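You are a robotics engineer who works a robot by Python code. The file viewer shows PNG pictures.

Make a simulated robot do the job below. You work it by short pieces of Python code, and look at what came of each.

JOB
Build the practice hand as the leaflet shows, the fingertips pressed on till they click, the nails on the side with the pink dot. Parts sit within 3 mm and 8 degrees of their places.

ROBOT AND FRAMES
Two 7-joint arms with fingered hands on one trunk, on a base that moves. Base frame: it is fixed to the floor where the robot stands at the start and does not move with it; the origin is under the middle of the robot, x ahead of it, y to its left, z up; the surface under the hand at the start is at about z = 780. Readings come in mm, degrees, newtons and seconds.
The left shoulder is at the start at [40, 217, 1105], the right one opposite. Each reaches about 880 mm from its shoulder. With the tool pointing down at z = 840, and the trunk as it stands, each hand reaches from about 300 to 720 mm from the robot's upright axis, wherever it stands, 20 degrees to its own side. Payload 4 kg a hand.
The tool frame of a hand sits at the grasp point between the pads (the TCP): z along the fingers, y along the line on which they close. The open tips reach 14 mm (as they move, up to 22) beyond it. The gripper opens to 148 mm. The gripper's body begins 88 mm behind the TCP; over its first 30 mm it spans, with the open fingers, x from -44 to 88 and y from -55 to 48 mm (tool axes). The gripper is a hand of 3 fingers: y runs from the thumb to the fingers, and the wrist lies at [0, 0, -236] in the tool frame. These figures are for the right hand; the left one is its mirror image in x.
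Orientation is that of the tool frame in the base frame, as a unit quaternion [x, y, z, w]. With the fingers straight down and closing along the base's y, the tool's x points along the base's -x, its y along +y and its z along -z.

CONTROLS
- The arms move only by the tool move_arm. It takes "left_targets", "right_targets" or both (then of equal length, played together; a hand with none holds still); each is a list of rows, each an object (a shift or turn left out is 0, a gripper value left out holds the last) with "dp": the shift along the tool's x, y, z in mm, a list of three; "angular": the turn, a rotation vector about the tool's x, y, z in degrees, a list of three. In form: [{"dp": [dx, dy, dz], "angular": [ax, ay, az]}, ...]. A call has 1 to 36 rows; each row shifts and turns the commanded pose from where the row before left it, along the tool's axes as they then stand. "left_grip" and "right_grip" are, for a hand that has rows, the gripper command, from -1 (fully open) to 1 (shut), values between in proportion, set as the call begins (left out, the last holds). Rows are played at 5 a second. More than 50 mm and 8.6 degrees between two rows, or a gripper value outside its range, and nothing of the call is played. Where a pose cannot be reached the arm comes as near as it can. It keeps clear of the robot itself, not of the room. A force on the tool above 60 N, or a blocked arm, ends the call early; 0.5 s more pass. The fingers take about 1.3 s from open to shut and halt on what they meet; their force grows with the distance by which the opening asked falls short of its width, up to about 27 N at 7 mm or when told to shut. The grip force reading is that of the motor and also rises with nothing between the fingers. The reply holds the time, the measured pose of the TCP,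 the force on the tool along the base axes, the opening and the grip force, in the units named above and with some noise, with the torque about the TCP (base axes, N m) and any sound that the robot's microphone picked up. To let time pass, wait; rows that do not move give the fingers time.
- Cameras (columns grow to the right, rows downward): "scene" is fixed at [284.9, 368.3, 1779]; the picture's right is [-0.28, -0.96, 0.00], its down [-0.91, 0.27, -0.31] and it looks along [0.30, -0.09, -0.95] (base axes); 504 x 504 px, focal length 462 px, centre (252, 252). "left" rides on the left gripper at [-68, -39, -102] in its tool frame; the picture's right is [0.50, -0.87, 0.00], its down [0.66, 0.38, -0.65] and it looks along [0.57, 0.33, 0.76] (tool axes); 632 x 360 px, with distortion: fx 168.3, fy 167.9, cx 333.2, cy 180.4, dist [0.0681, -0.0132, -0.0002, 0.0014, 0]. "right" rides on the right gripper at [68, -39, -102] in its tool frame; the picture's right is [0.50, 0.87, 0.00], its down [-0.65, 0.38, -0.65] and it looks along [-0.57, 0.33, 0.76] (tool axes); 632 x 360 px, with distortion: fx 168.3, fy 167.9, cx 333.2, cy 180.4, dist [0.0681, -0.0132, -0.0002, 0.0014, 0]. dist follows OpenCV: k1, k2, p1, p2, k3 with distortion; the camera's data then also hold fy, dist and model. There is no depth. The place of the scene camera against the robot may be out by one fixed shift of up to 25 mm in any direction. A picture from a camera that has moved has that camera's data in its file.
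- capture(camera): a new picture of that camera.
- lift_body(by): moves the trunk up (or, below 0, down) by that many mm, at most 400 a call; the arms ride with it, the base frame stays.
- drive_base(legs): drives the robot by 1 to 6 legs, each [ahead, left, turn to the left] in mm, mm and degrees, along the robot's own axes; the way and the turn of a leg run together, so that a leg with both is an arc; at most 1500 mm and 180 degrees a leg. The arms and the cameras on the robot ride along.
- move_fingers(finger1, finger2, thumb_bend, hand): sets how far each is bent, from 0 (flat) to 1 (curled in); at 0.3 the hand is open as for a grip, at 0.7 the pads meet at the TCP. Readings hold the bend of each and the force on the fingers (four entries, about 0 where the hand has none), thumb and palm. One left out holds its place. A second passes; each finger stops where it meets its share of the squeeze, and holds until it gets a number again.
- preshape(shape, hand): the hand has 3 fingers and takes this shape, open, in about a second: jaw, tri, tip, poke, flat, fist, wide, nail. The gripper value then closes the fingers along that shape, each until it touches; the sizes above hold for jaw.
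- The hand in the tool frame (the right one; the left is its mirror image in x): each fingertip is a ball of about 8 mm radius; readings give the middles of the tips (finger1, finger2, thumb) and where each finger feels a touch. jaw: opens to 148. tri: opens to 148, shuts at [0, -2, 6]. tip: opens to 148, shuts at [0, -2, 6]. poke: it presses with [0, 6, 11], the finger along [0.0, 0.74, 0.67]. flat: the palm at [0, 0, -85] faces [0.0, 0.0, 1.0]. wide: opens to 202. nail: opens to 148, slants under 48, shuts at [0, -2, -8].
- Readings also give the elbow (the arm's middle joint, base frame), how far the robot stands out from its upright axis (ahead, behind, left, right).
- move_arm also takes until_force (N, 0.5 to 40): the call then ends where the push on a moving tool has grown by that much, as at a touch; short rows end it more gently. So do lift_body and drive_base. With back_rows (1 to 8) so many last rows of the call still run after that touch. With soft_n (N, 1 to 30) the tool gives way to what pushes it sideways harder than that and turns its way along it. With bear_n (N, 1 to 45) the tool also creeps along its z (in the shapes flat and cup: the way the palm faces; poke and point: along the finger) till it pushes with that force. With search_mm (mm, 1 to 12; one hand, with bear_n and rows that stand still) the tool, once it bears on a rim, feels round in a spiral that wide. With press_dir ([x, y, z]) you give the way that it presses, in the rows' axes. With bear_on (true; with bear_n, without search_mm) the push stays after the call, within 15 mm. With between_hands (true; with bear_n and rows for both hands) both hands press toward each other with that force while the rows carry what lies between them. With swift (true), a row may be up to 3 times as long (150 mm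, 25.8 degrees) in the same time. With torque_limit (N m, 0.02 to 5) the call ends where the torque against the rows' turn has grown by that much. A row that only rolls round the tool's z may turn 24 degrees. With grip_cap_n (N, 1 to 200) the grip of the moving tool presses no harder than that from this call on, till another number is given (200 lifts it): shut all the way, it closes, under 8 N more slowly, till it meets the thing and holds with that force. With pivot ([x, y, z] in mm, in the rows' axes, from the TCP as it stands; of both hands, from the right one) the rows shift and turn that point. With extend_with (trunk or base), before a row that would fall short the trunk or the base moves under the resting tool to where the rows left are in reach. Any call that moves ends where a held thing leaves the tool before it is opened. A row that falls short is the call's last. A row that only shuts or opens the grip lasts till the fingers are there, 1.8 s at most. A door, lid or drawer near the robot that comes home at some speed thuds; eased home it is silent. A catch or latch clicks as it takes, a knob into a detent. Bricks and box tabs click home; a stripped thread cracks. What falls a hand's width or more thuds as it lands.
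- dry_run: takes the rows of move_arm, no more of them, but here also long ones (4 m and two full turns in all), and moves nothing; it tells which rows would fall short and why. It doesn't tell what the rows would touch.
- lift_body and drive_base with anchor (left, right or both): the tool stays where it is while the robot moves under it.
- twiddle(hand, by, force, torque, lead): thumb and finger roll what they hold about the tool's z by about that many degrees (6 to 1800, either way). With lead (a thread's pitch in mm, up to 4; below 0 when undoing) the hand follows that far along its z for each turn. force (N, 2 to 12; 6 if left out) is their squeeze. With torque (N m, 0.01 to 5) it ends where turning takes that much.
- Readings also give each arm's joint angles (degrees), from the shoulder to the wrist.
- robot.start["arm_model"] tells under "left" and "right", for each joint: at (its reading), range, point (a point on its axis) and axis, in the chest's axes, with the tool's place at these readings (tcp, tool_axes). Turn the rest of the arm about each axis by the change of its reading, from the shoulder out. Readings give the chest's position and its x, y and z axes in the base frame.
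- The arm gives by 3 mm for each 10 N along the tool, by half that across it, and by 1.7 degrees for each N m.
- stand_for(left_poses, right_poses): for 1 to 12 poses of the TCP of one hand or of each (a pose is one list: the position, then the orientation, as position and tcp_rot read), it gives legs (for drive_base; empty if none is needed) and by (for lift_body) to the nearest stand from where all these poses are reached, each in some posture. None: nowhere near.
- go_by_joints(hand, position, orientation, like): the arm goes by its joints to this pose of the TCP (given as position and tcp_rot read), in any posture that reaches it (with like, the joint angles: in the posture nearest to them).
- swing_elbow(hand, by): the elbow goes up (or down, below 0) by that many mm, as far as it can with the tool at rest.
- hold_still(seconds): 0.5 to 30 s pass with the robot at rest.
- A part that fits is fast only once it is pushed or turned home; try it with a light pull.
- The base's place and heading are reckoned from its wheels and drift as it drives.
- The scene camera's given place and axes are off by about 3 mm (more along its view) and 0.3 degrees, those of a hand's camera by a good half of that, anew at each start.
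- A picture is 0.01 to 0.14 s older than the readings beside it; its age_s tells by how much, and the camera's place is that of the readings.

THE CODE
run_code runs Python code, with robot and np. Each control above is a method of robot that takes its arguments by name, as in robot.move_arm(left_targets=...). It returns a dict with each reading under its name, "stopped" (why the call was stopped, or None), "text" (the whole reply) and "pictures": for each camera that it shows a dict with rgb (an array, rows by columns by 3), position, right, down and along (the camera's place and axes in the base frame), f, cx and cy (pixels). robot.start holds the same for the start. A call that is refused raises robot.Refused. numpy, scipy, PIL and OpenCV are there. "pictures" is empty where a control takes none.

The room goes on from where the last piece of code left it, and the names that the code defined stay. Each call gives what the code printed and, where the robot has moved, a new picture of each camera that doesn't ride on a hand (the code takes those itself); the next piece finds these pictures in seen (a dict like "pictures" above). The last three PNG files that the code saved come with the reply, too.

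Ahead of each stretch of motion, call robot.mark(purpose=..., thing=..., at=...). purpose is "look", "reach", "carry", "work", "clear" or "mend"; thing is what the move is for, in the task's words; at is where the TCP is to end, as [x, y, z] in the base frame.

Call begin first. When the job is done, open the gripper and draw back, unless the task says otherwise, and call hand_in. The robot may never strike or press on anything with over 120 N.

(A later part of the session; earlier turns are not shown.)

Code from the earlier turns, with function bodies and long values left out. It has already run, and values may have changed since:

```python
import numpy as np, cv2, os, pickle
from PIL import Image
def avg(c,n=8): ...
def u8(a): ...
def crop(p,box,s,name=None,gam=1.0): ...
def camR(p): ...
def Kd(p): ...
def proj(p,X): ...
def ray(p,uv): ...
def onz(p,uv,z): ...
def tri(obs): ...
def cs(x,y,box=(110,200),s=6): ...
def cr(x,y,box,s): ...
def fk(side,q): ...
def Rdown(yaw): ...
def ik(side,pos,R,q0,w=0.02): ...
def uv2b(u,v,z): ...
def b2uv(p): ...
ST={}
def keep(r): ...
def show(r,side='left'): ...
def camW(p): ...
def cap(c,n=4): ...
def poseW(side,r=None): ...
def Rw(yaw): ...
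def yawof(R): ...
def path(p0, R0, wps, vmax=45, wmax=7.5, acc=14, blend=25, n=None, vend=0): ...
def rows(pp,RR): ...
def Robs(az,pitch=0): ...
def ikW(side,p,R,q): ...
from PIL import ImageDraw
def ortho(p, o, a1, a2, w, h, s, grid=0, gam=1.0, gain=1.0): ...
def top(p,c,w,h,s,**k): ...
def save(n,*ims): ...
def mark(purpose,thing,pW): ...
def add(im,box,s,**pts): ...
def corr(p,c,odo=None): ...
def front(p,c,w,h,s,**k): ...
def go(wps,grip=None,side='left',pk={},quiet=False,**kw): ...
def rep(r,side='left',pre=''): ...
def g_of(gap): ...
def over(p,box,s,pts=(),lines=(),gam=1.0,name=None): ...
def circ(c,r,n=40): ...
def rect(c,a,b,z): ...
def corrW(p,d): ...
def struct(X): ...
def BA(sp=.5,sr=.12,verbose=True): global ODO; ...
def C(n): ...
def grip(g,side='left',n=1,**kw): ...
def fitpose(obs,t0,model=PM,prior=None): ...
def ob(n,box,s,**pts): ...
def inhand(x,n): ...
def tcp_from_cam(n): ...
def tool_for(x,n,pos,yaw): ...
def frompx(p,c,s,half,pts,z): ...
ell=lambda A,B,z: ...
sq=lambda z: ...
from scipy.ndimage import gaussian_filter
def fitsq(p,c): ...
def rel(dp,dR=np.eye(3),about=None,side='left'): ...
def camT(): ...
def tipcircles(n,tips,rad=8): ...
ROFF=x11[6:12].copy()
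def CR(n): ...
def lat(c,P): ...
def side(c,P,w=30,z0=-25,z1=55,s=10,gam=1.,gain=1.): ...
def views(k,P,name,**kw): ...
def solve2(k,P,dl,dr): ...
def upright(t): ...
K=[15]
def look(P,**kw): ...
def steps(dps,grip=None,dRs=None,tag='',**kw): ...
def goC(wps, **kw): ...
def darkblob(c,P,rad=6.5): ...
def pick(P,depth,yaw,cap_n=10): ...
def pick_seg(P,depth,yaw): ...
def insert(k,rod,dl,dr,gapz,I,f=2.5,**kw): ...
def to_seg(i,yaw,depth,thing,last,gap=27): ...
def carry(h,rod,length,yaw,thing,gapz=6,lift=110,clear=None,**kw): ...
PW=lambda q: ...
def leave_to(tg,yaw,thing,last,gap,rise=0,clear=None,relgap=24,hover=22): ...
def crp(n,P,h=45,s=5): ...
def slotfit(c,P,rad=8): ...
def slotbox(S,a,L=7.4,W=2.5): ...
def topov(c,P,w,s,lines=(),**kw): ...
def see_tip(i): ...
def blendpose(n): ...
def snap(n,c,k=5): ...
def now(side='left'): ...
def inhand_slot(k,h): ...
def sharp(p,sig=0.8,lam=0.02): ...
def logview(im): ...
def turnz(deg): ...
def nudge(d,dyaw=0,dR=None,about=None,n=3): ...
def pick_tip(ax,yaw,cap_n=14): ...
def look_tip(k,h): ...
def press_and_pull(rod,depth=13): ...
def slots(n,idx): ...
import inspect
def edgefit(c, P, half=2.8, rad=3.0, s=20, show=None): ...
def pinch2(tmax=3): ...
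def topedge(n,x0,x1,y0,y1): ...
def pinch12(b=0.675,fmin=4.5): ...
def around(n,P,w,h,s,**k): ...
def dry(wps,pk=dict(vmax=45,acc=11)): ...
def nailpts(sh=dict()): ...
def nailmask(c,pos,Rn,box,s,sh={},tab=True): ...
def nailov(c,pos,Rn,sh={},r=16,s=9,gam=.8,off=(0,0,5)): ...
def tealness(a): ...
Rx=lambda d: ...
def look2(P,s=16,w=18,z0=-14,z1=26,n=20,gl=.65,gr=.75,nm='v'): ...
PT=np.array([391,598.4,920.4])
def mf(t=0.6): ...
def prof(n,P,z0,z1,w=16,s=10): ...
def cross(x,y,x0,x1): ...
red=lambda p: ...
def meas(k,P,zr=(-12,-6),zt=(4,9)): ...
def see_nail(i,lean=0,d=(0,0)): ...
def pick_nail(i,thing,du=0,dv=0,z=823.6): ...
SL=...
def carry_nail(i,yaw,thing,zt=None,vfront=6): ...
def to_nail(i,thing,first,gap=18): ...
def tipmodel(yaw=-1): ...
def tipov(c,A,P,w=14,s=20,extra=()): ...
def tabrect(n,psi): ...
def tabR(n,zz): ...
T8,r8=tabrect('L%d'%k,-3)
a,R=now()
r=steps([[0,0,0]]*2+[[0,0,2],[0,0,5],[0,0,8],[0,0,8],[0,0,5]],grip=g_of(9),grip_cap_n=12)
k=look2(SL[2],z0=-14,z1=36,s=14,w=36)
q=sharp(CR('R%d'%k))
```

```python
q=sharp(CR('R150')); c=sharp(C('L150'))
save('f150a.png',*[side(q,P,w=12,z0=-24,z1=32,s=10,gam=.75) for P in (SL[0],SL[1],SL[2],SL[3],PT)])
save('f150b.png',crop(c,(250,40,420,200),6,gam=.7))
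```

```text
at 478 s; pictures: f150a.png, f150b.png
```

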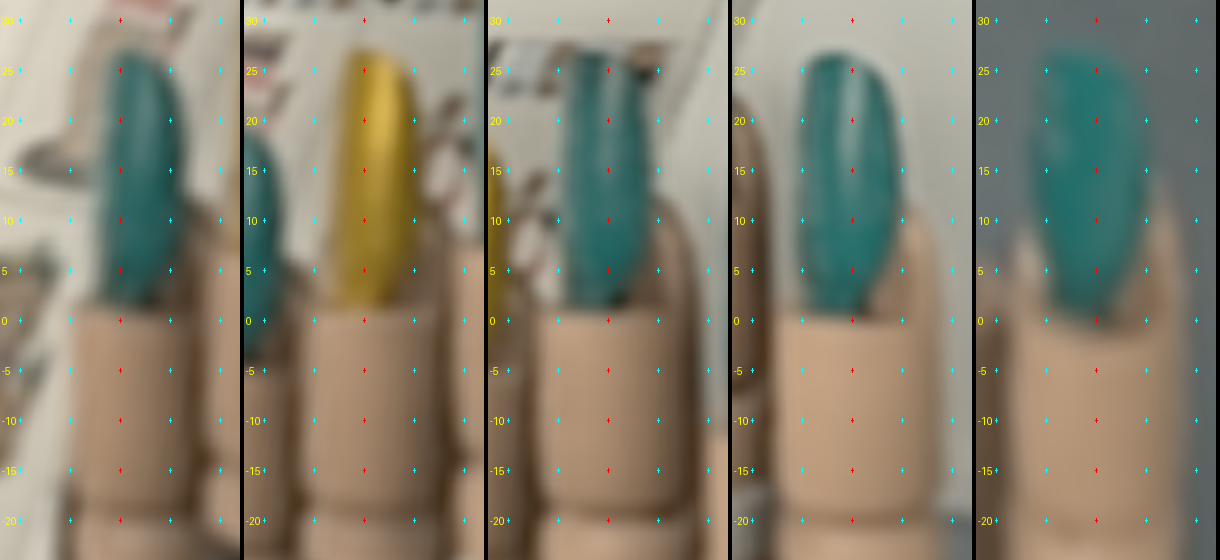

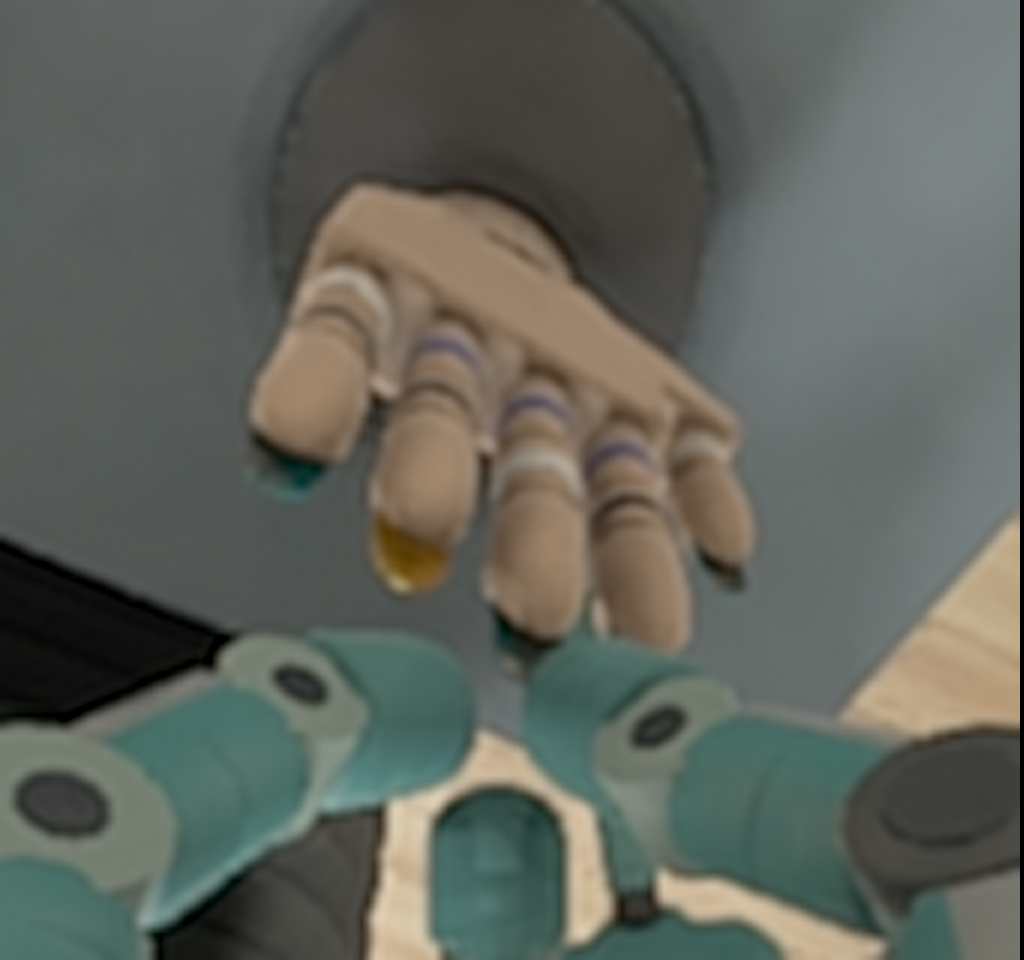

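```python
snap('R150','right',30)
import matplotlib; matplotlib.use('Agg'); import matplotlib.pyplot as plt
fig,axs=plt.subplots(2,4,figsize=(16,8)); axs=axs.ravel()
items=[('R150',SL[0],(15,19)),('R150',SL[1],(15,19)),('R150',SL[2],(15,19)),('R150',SL[3],(15,19)),('R150',PT,(15,19)),('R144',SL[2],(33,35.5)),('R145',SL[2],(36,38.5)),('R146',SL[2],(24,26))]
for ax_,(n,P,zz) in zip(axs,items):
    x,p=prof(n,P,*zz,w=12); ax_.plot(x,p[:,0],'r',x,p[:,1],'g',x,p[:,2],'b'); ax_.set_title(n+' %.1f'%np.degrees(np.arctan2(*lat(CR(n),P)[[1,0]]))); ax_.grid()
    g=np.gradient(gaussian_filter(p[:,2] if P is SL[1] else p[:,0],2)); i0=np.argmin(np.where(x<0,g,0)); i1=np.argmax(np.where((x>0)&(x<9),g,0)); print(n,P[0],x[i0],x[i1],x[i1]-x[i0])
plt.tight_layout(); plt.savefig('p150.png',dpi=75)
```

```text
Traceback (most recent call last):
  File "code194", line 2, in <module>
    import matplotlib; matplotlib.use('Agg'); import matplotlib.pyplot as plt
    ^^^^^^^^^^^^^^^^^
ModuleNotFoundError: No module named 'matplotlib'
at 478 s; pictures: none, as the robot has not moved
```

```python
items=[('R150',SL[0],(15,19)),('R150',SL[1],(15,19)),('R150',SL[2],(15,19)),('R150',SL[3],(15,19)),('R150',PT,(15,19)),('R144',SL[2],(33,35.5)),('R145',SL[2],(36,38.5)),('R146',SL[2],(24,26))]
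I=Image.new('RGB',(1240,620),'white'); d=ImageDraw.Draw(I)
for j,(n,P,zz) in enumerate(items):
    x,p=prof(n,P,*zz,w=12); ox,oy=(j%4)*310+150,(j//4)*310+290
    for g in range(-12,13,2): d.line([ox+g*12,oy,ox+g*12,oy-260],fill=(220,220,220))
    for ch,col in enumerate(('red','green','blue')): d.line([(ox+a*12,oy-b) for a,b in zip(x,p[:,ch])],fill=col)
    th=np.degrees(np.arctan2(*lat(CR(n),P)[[1,0]])); d.text((ox-140,oy-280),n+' %.0f th %.1f'%(P[0],th),fill='black')
    g=np.gradient(gaussian_filter(p[:,2] if P is SL[1] else p[:,0],2)); i0=np.argmin(np.where((x<0)&(x>-8),g,0)); i1=np.argmax(np.where((x>0)&(x<9),g,0)); print(n,P[0],round(th,1),x[i0].round(2),x[i1].round(2),(x[i1]-x[i0]).round(2))
I.save('p150.png')
```

```text
R150 296.3 49.5 -1.25 6.85 8.1
R150 318.3 45.4 -2.45 5.95 8.4
R150 340.3 40.5 -4.45 4.65 9.1
R150 362.5 34.8 -5.15 4.65 9.8
R150 391.0 26.2 -7.05 5.35 12.4
R144 340.3 40.5 -4.75 8.05 12.8
R145 340.3 40.5 -6.65 2.95 9.6
R146 340.3 40.5 -3.55 5.25 8.8
at 478 s; pictures: p150.png
```

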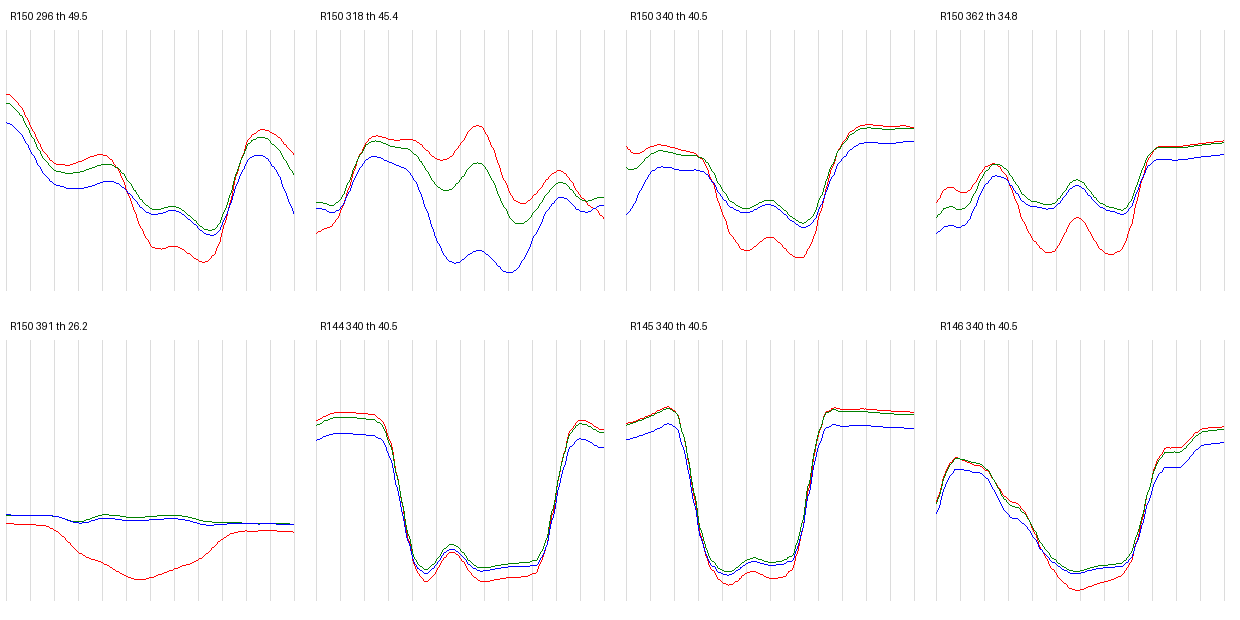

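```python
tg=np.array([285,531,1072.]); mark('clear','practice hand',tg); a,R=now()
r=goC([(a+[-3,-4,14],R,10),(tg,R)],grip=g_of(70),pk=dict(vmax=30,acc=10),still=1)
K[0]+=1; k=K[0]; c=sharp(snap('L%d'%k,'left',24)); print(c['position'])
save('a%d.png'%k,top(c,[355,601,1005],75,22,8,gam=.7,grid=0))
save('b%d.png'%k,u8(C('L%d'%k)['rgb']))
```

```text
camtcp [ 283.32  534.57 1070.34] err [-1.68  3.57 -1.66] tilt [-0.36 -0.23] | t 480.4 stop None pos [ 282.64  534.72 1069.8 ] yaw 146.0 F [-0.72 -0.47 -0.4 ] gap 70.4 gf 0.0 ff [0.0, 0.0, 0.1, 0.1, 0.0, 0.0]
[ 249.29  608.17 1171.84]
at 480 s; pictures: scene, a151.png, b151.png
```

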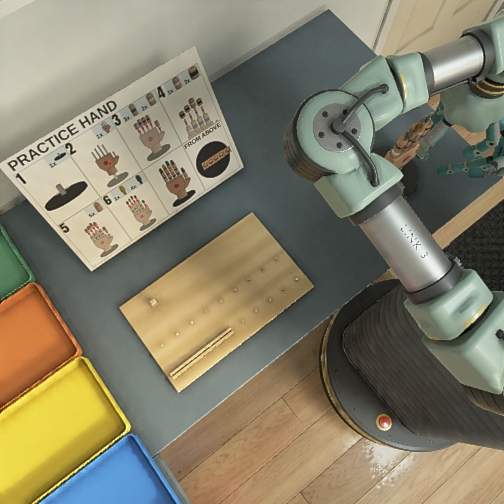

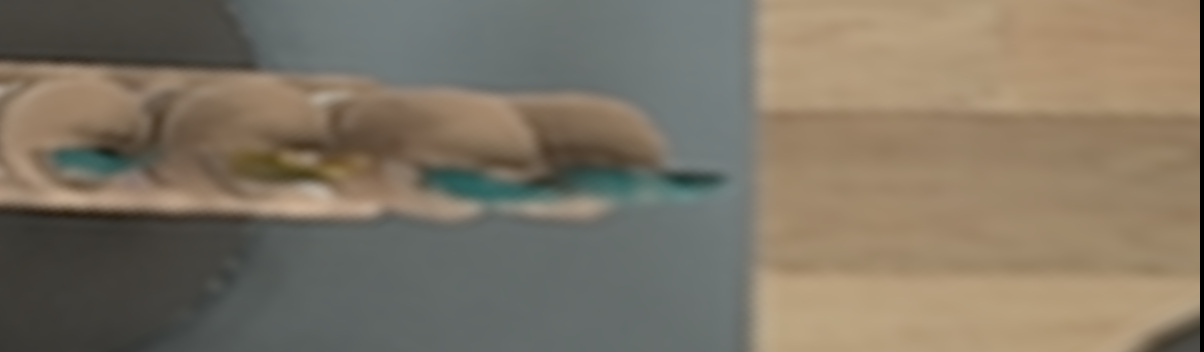

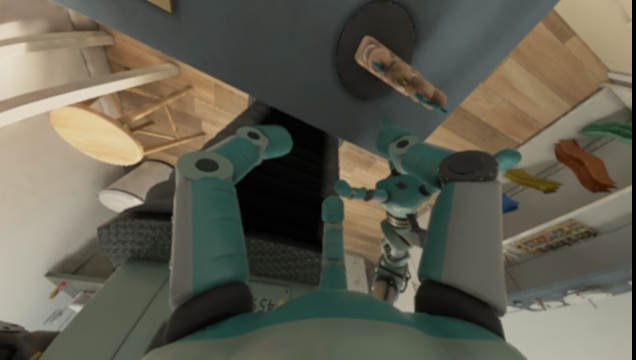

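```python
def palmyaw(n,u0=288,u1=325):
    c=C(n); s=8; P=np.array([(u0+u1)/2,604,911.5]); im=top(c,P,(u1-u0)/2,22,s).astype(float); g=gaussian_filter(im[...,0]-.5*im[...,2],(2,4)); d=np.gradient(g,axis=0); xs=np.arange(4,im.shape[1]-4,4); X=u0+(xs+.5)/s; out=[]
    for lo,hi,sg in ((0,13*s,1),(31*s,44*s,-1)):
        ys=[]
        for x in xs:
            col=sg*d[lo:hi,x]; w=np.clip(col-.5*col.max(),0,None); ys.append(604+22-((w*np.arange(lo,hi)).sum()/w.sum()+.5)/s)
        A=np.polyfit(X-329,ys,1); out.append((round(np.degrees(np.arctan(A[0])),2),round(A[1],2),round(np.std(ys-np.polyval(A,X-329)),2)))
    print(n,out); return out
palmyaw('L151',290,365)
q=sharp(snap('R151','right',12)); q=sharp(CR('R151'))
save('c151.png',ortho(q,[365,591.5,865],(1,0,0),(0,0,1),60,55,6,grid=10,gam=.8),top(sharp(C('L151')),[340,603,911.5],65,55,6,grid=10,gam=.8))
pr_,Rr_=poseW('right'); print(pr_,Rr_,[pr_+Rr_@np.array(t) for t in ST['right_fingertips']])
```

```text
L151 [(np.float64(-2.23), np.float64(617.84), np.float64(0.09)), (np.float64(-2.13), np.float64(590.24), np.float64(0.08))]
[391.93 540.68 944.3 ] [[ 0.38  0.66 -0.64]
 [ 0.32  0.56  0.76]
 [ 0.87 -0.5   0.  ]] [array([473.45, 592.92, 999.31]), array([399.66, 531.3 , 833.11]), array([328.32, 469.72, 998.23])]
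at 480 s; pictures: c151.png
```

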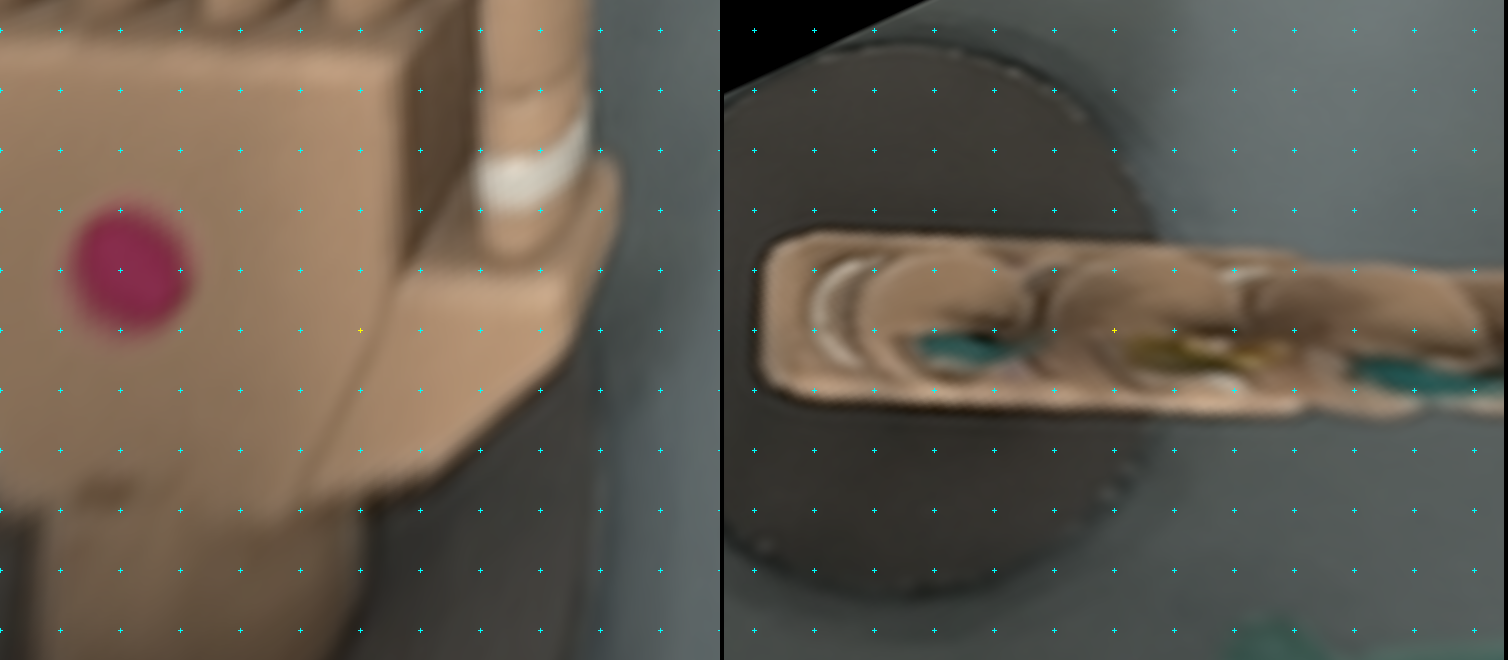

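```python
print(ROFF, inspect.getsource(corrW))
pr_,Rr_=poseW('right'); tipR=pr_+Rr_@np.array(ST['right_fingertips'][1]) 
tips=[pr_+Rr_@np.array(t) for t in ST['right_fingertips']]; iT=int(np.argmin([t[2] for t in tips])); tipR=tips[iT]; print(iT,tipR)
q=CR('R151'); print('right cam raw/corrected',C('R151')['position'],q['position'])
dT=np.array([387,575,865.])-tipR; print(dT)
pp,RR=path(pr_,Rr_,[(pr_+dT+[0,12,0],Rr_)],vmax=20,acc=8); print(robot.dry_run(right_targets=rows(pp,RR))['text'][:400])
```

```text
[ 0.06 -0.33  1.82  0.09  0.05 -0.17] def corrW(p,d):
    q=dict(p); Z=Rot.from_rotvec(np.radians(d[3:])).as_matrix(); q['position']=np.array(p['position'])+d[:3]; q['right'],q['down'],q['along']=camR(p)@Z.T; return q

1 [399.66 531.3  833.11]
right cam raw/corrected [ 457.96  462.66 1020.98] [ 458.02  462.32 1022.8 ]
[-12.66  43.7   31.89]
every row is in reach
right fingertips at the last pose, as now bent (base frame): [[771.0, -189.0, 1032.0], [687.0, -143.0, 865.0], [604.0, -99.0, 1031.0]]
at 480 s; pictures: scene
```

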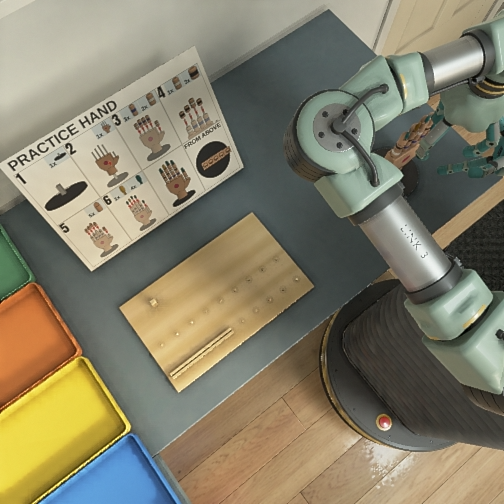

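```python
dT=np.array([387,574,863.5])-tipR; mark('reach','palm',pr_+dT)
r=go([(pr_+dT*[1,.6,1],None,14),(pr_+dT,Rr_)],side='right',pk=dict(vmax=12,acc=5),still=1)
def rtip():
    p,R=poseW('right'); return p+R@np.array(ST['right_fingertips'][1])
def lookpalm():
    K[0]+=1; k=K[0]; c=snap('L%d'%k,'left',12); q=snap('R%d'%k,'right',6); o=palmyaw('L%d'%k,290,365); print('tip',rtip())
    t=rtip(); save('a%d.png'%k,topov(sharp(c),np.array([385,585,866.]),32,9,[circ(t*[1,1,0]+[0,0,866],8),[(365,591,866),(399,590,866)]],gam=.7),crop(sharp(q),(270,90,420,360),2.2,gam=.8)); return o
lookpalm()
```

```text
rows 9 err [-1.72  0.48 -1.29] rot [-0.15  0.03 -0.23] | t 482.9 stop None pos [377.55 583.85 973.4 ] yaw 309.9 F [ 0.06 -0.13 -0.8 ] gap 202.0 gf 0.1 ff [0.0, 0.1, 0.1, 0.1, 0.0, 0.0]
L152 [(np.float64(-2.21), np.float64(617.89), np.float64(0.05)), (np.float64(-1.96), np.float64(590.33), np.float64(0.16))]
tip [385.18 574.16 862.23]
at 483 s; pictures: scene, a152.png
```

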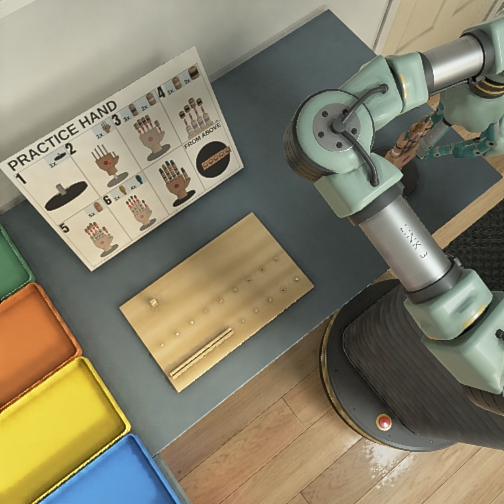

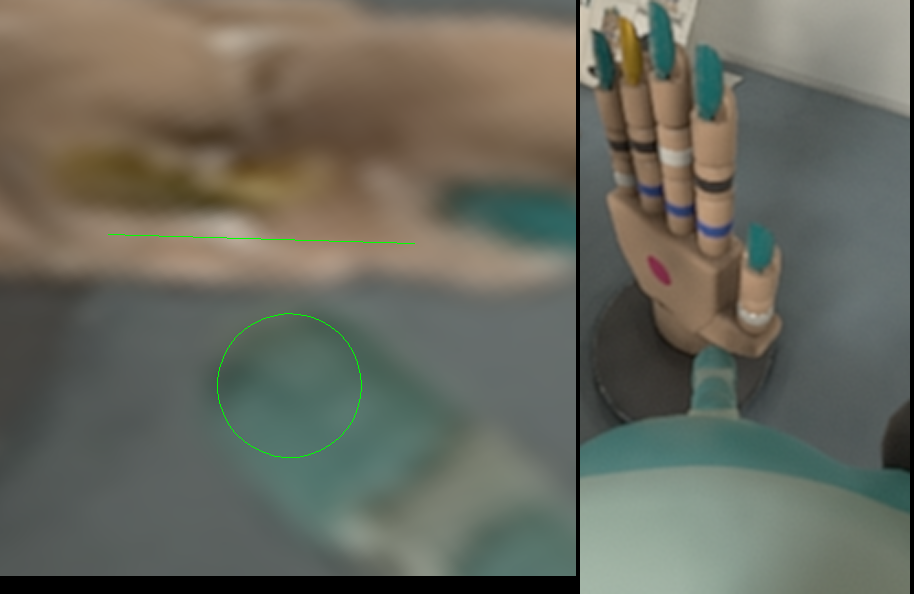

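```python
def rstep(dps,**kw):
    p,R=poseW('right'); r=keep(robot.move_arm(right_targets=[{'dp':(R.T@np.array(d,float)).round(3).tolist()} for d in dps],**kw)); rep(r,'right','moved %s'%(poseW('right')[0]-p)); return r
mark('work','palm',poseW('right')[0]+[1,10,1])
r=rstep([[.3,2,.3],[.3,2.5,.3],[.3,2,.3],[0,1.3,0],[0,0,0]],until_force=2.5); o=lookpalm()
```

```text
moved [-0.08  7.45  1.4 ] | t 484.0 stop None pos [377.48 591.3  974.8 ] yaw 309.9 F [0.22 0.02 0.1 ] gap 202.0 gf 0.0 ff [0.0, 0.3, 0.0, 0.0, 0.1, 0.0]
    >> right_touch: [-, [-92.1, 60.1, -6.9], -]
L153 [(np.float64(-2.22), np.float64(617.87), np.float64(0.05)), (np.float64(-1.85), np.float64(590.35), np.float64(0.24))]
tip [385.1  581.6  863.63]
at 484 s; pictures: scene, a153.png
```

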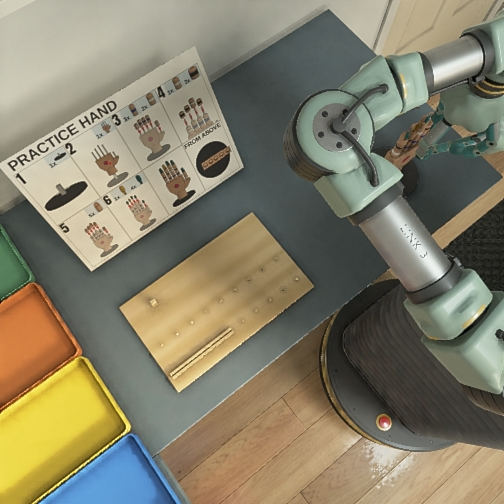

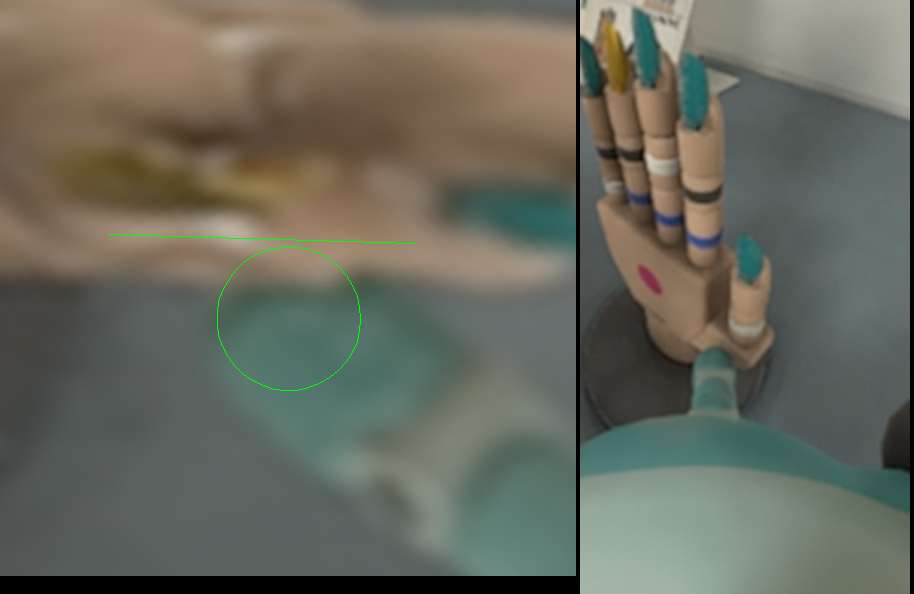

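```python
r=rstep([[0,.9,0]]*3+[[0,0,0]],until_force=3); o=lookpalm()
```

```text
moved [0.22 1.1  0.6 ] | t 485.0 stop None pos [377.69 592.39 975.4 ] yaw 309.9 F [-0.35 -0.08  0.8 ] gap 202.0 gf 0.0 ff [0.0, 0.3, 0.1, 0.1, 0.0, 0.0]
    >> right_touch: [-, [-93.8, 60.2, -7.4], -]
L154 [(np.float64(-0.27), np.float64(617.96), np.float64(0.05)), (np.float64(0.1), np.float64(590.43), np.float64(0.21))]
tip [385.32 582.7  864.23]
at 485 s; pictures: scene, a154.png
```

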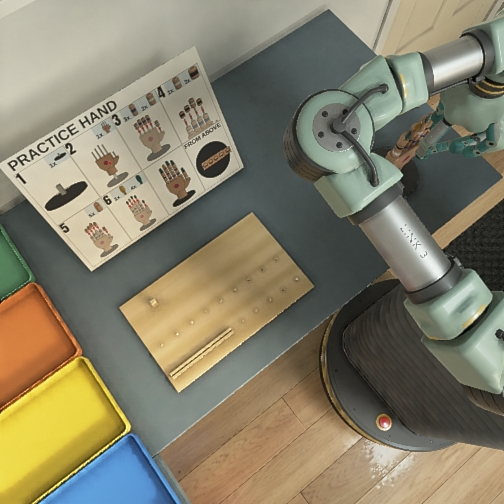

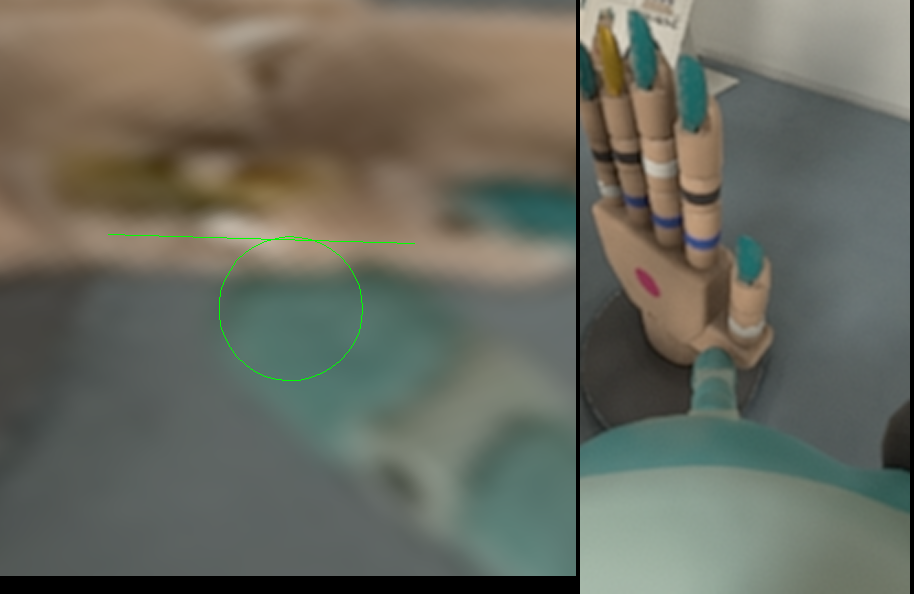

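```python
r=rstep([[0,.45,0]]*2+[[0,0,0]],until_force=3); o=lookpalm()
pr_,Rr_=poseW('right')
for end in ([470,480,985],[490,490,990],[450,470,980]):
    pp,RR=path(pr_,Rr_,[(pr_+[8,-40,0],None,20),(np.array(end,float),Rr_)],vmax=30,acc=8); print(end,robot.dry_run(right_targets=rows(pp,RR))['text'][:300])
```

```text
moved [0.17 3.16 1.1 ] | t 485.8 stop None pos [377.86 595.55 976.5 ] yaw 309.8 F [ 0.78 -0.2  -0.2 ] gap 202.0 gf 0.1 ff [0.0, 0.4, 0.1, 0.0, 0.0, 0.0]
    >> right_touch: [-, [-93.7, 59.8, -6.2], -]
L155 [(np.float64(0.64), np.float64(618.08), np.float64(0.19)), (np.float64(1.18), np.float64(590.52), np.float64(0.11))]
tip [386.52 584.96 866.01]
[470, 480, 985] right hand would fall short: row 4 (row 4: joint 4 at its end (1 is at the shoulder); short by 13.0 mm and 0.0 degrees; the last pose is in reach with the trunk moved by 50.0 mm; with extend_with the robot looks for a place from which the rows are in reach)
right fingertips at the last pose, as now 
[490, 490, 990] right hand would fall short: row 4 (row 4: joint 4 at its end (1 is at the shoulder); short by 9.0 mm and 0.0 degrees; another posture of the arm reaches the last pose; with extend_with the robot looks for a place from which the rows are in reach)
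right fingertips at the last pose, as now bent (base
[450, 470, 980] right hand would fall short: row 4, 5, 7 (row 4: joint 4 at its end (1 is at the shoulder); short by 20.0 mm and 0.0 degrees; the last pose is in reach with the trunk moved by 50.0 mm; with extend_with the robot looks for a place from which the rows are in reach)
right fingertips at the last pose, a
at 486 s; pictures: scene, a155.png
```

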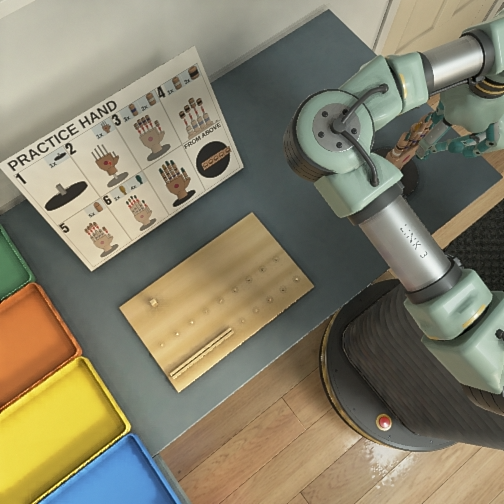

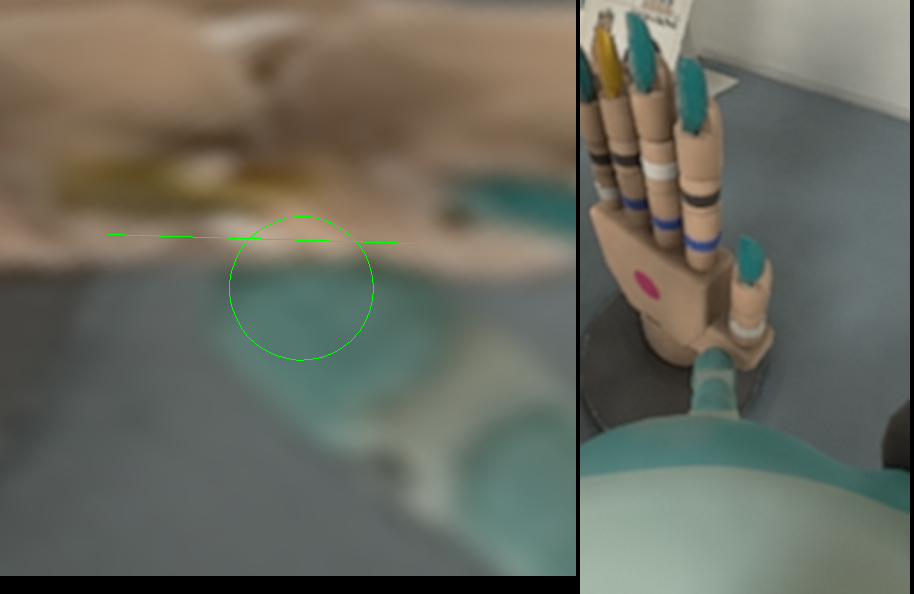

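```python
pr_,Rr_=poseW('right'); best=None
for end in ([500,535,955],[480,545,950],[460,545,945]):
    wp=[(pr_+[8,-45,-12],None,25),(np.array(end,float),Rr_)]; pp,RR=path(pr_,Rr_,wp,vmax=25,acc=6); t=robot.dry_run(right_targets=rows(pp,RR))['text']; print(end,t[:220])
    if best is None and t.startswith('every row'): best=wp
dry([(np.array([170,520,1075.]),poseW('left')[1])],pk=dict(vmax=30,acc=8))
```

```text
[500, 535, 955] every row is in reach
right fingertips at the last pose, as now bent (base frame): [[758.0, -326.0, 1009.0], [674.0, -281.0, 842.0], [591.0, -236.0, 1008.0]]
[480, 545, 950] every row is in reach
right fingertips at the last pose, as now bent (base frame): [[760.0, -304.0, 1004.0], [676.0, -259.0, 838.0], [593.0, -214.0, 1003.0]]
[460, 545, 945] every row is in reach
right fingertips at the last pose, as now bent (base frame): [[753.0, -285.0, 999.0], [669.0, -241.0, 832.0], [586.0, -195.0, 998.0]]
8 every row is in reach
left fingertips at the last pose, as now bent (base frame): [[532.0, 71.0, 1069.0], [516.0, -2.0, 1068.0], [586.0, 20.0, 1068.0]]
at 486 s; pictures: scene
```

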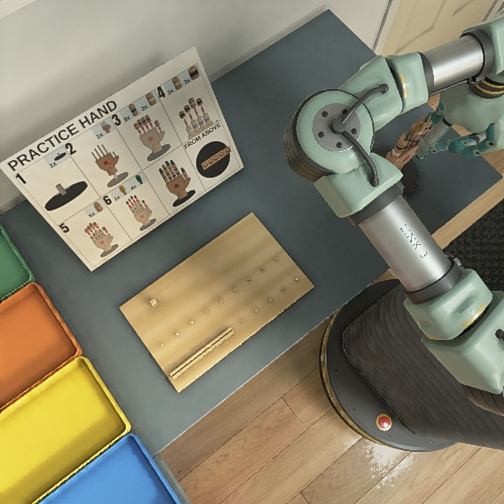

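```python
mark('clear','palm',[500,535,955])
r=go(best,side='right',pk=dict(vmax=25,acc=6))
K[0]+=1; k=K[0]; c=snap('L%d'%k,'left',16); palmyaw('L%d'%k,290,365); a1=top(sharp(c),[355,601,1005],75,22,8,gam=.7)
mark('clear','practice hand',[170,520,1075])
r=go([(np.array([170,520,1075.]),poseW('left')[1])],grip=-1,grip_cap_n=200,pk=dict(vmax=30,acc=8))
q=sharp(snap('R%d'%k,'right',16)); s=snap('S2','scene')
x,y=proj(q,[[345,600,925]])[0].round().astype(int); print(x,y)
save('z1.png',a1); save('z2.png',crop(q,(max(0,x-60),max(0,y-110),x+60,min(360,y+110)),4.5,gam=.8),crop(s,(345,90,465,215),5))
```

```text
rows 11 err [-0.2  -1.24 -1.6 ] rot [ 0.11 -0.04  0.1 ] | t 488.4 stop None pos [499.8  533.76 953.4 ] yaw 309.9 F [ 0.41 -0.05  0.4 ] gap 201.9 gf 0.0 ff [0.0, 0.1, 0.1, 0.0, 0.0, 0.0]
L156 [(np.float64(0.35), np.float64(617.99), np.float64(0.32)), (np.float64(0.99), np.float64(590.44), np.float64(0.1))]
rows 8 err [ 0.38 -1.25  0.5 ] rot [0. 0. 0.] | t 490.4 stop None pos [ 170.38  518.75 1075.5 ] yaw 146.0 F [-0.22 -0.02 -0.1 ] gap 147.9 gf 0.0 ff [0.0, 0.0, 0.0, 0.0, 0.1, 0.0]
282 124
at 490 s; pictures: scene, z1.png, z2.png
```

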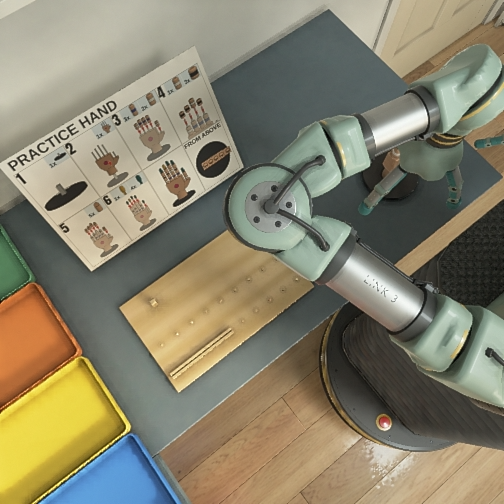

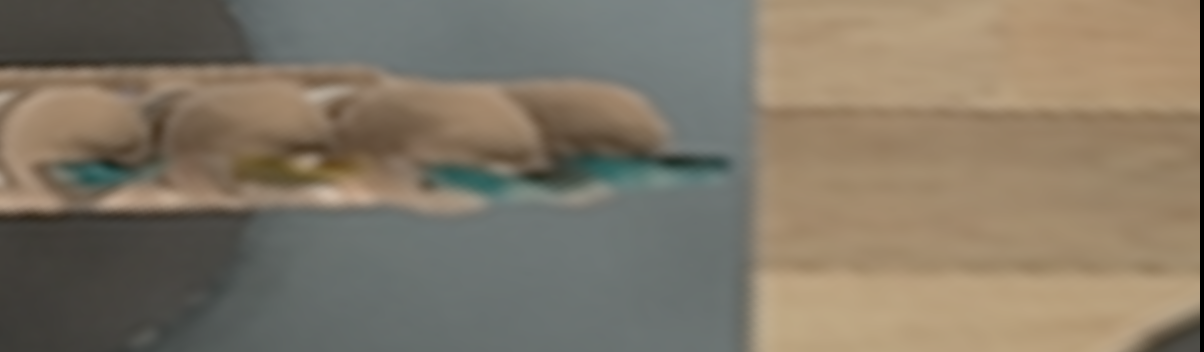

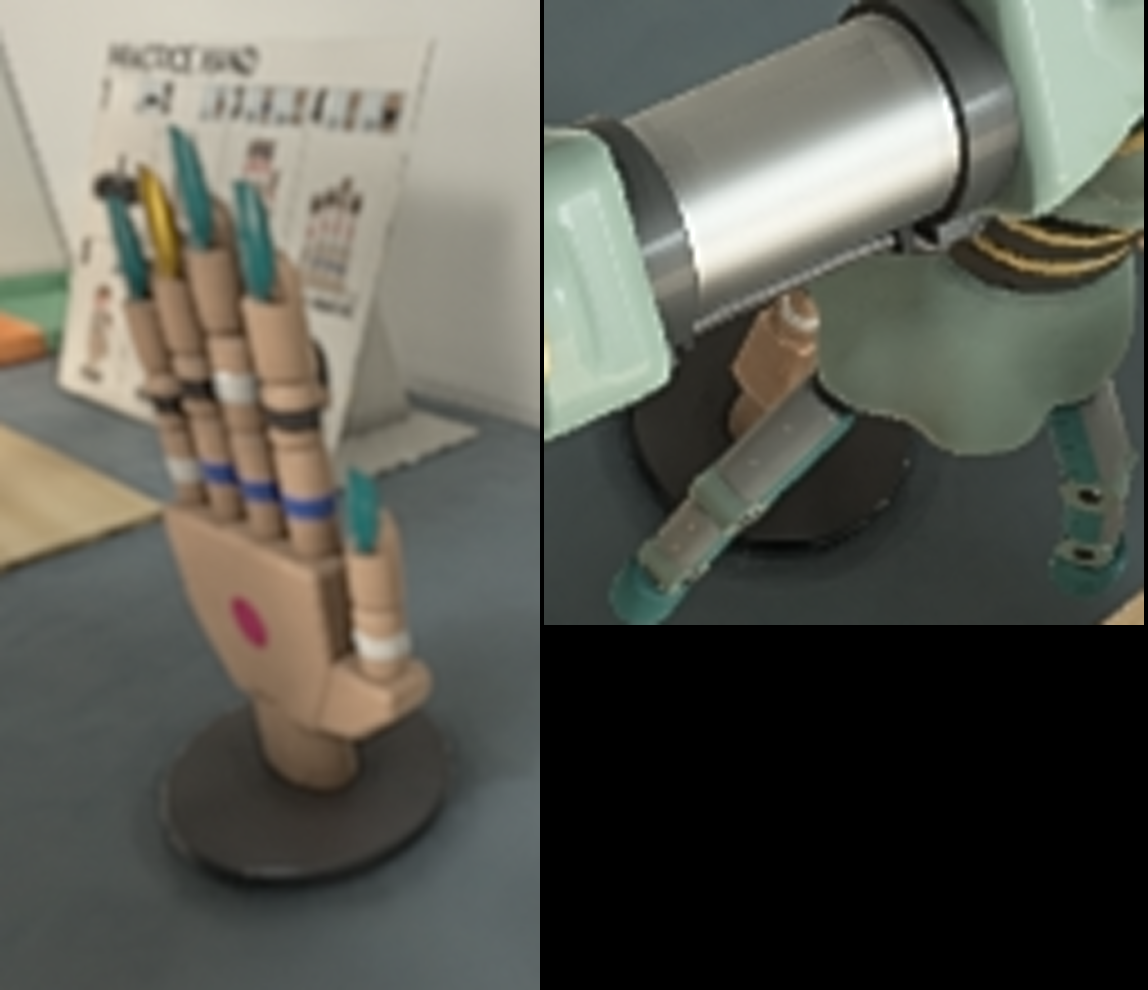

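Request:
hand_in()

```text
Handed in.
```

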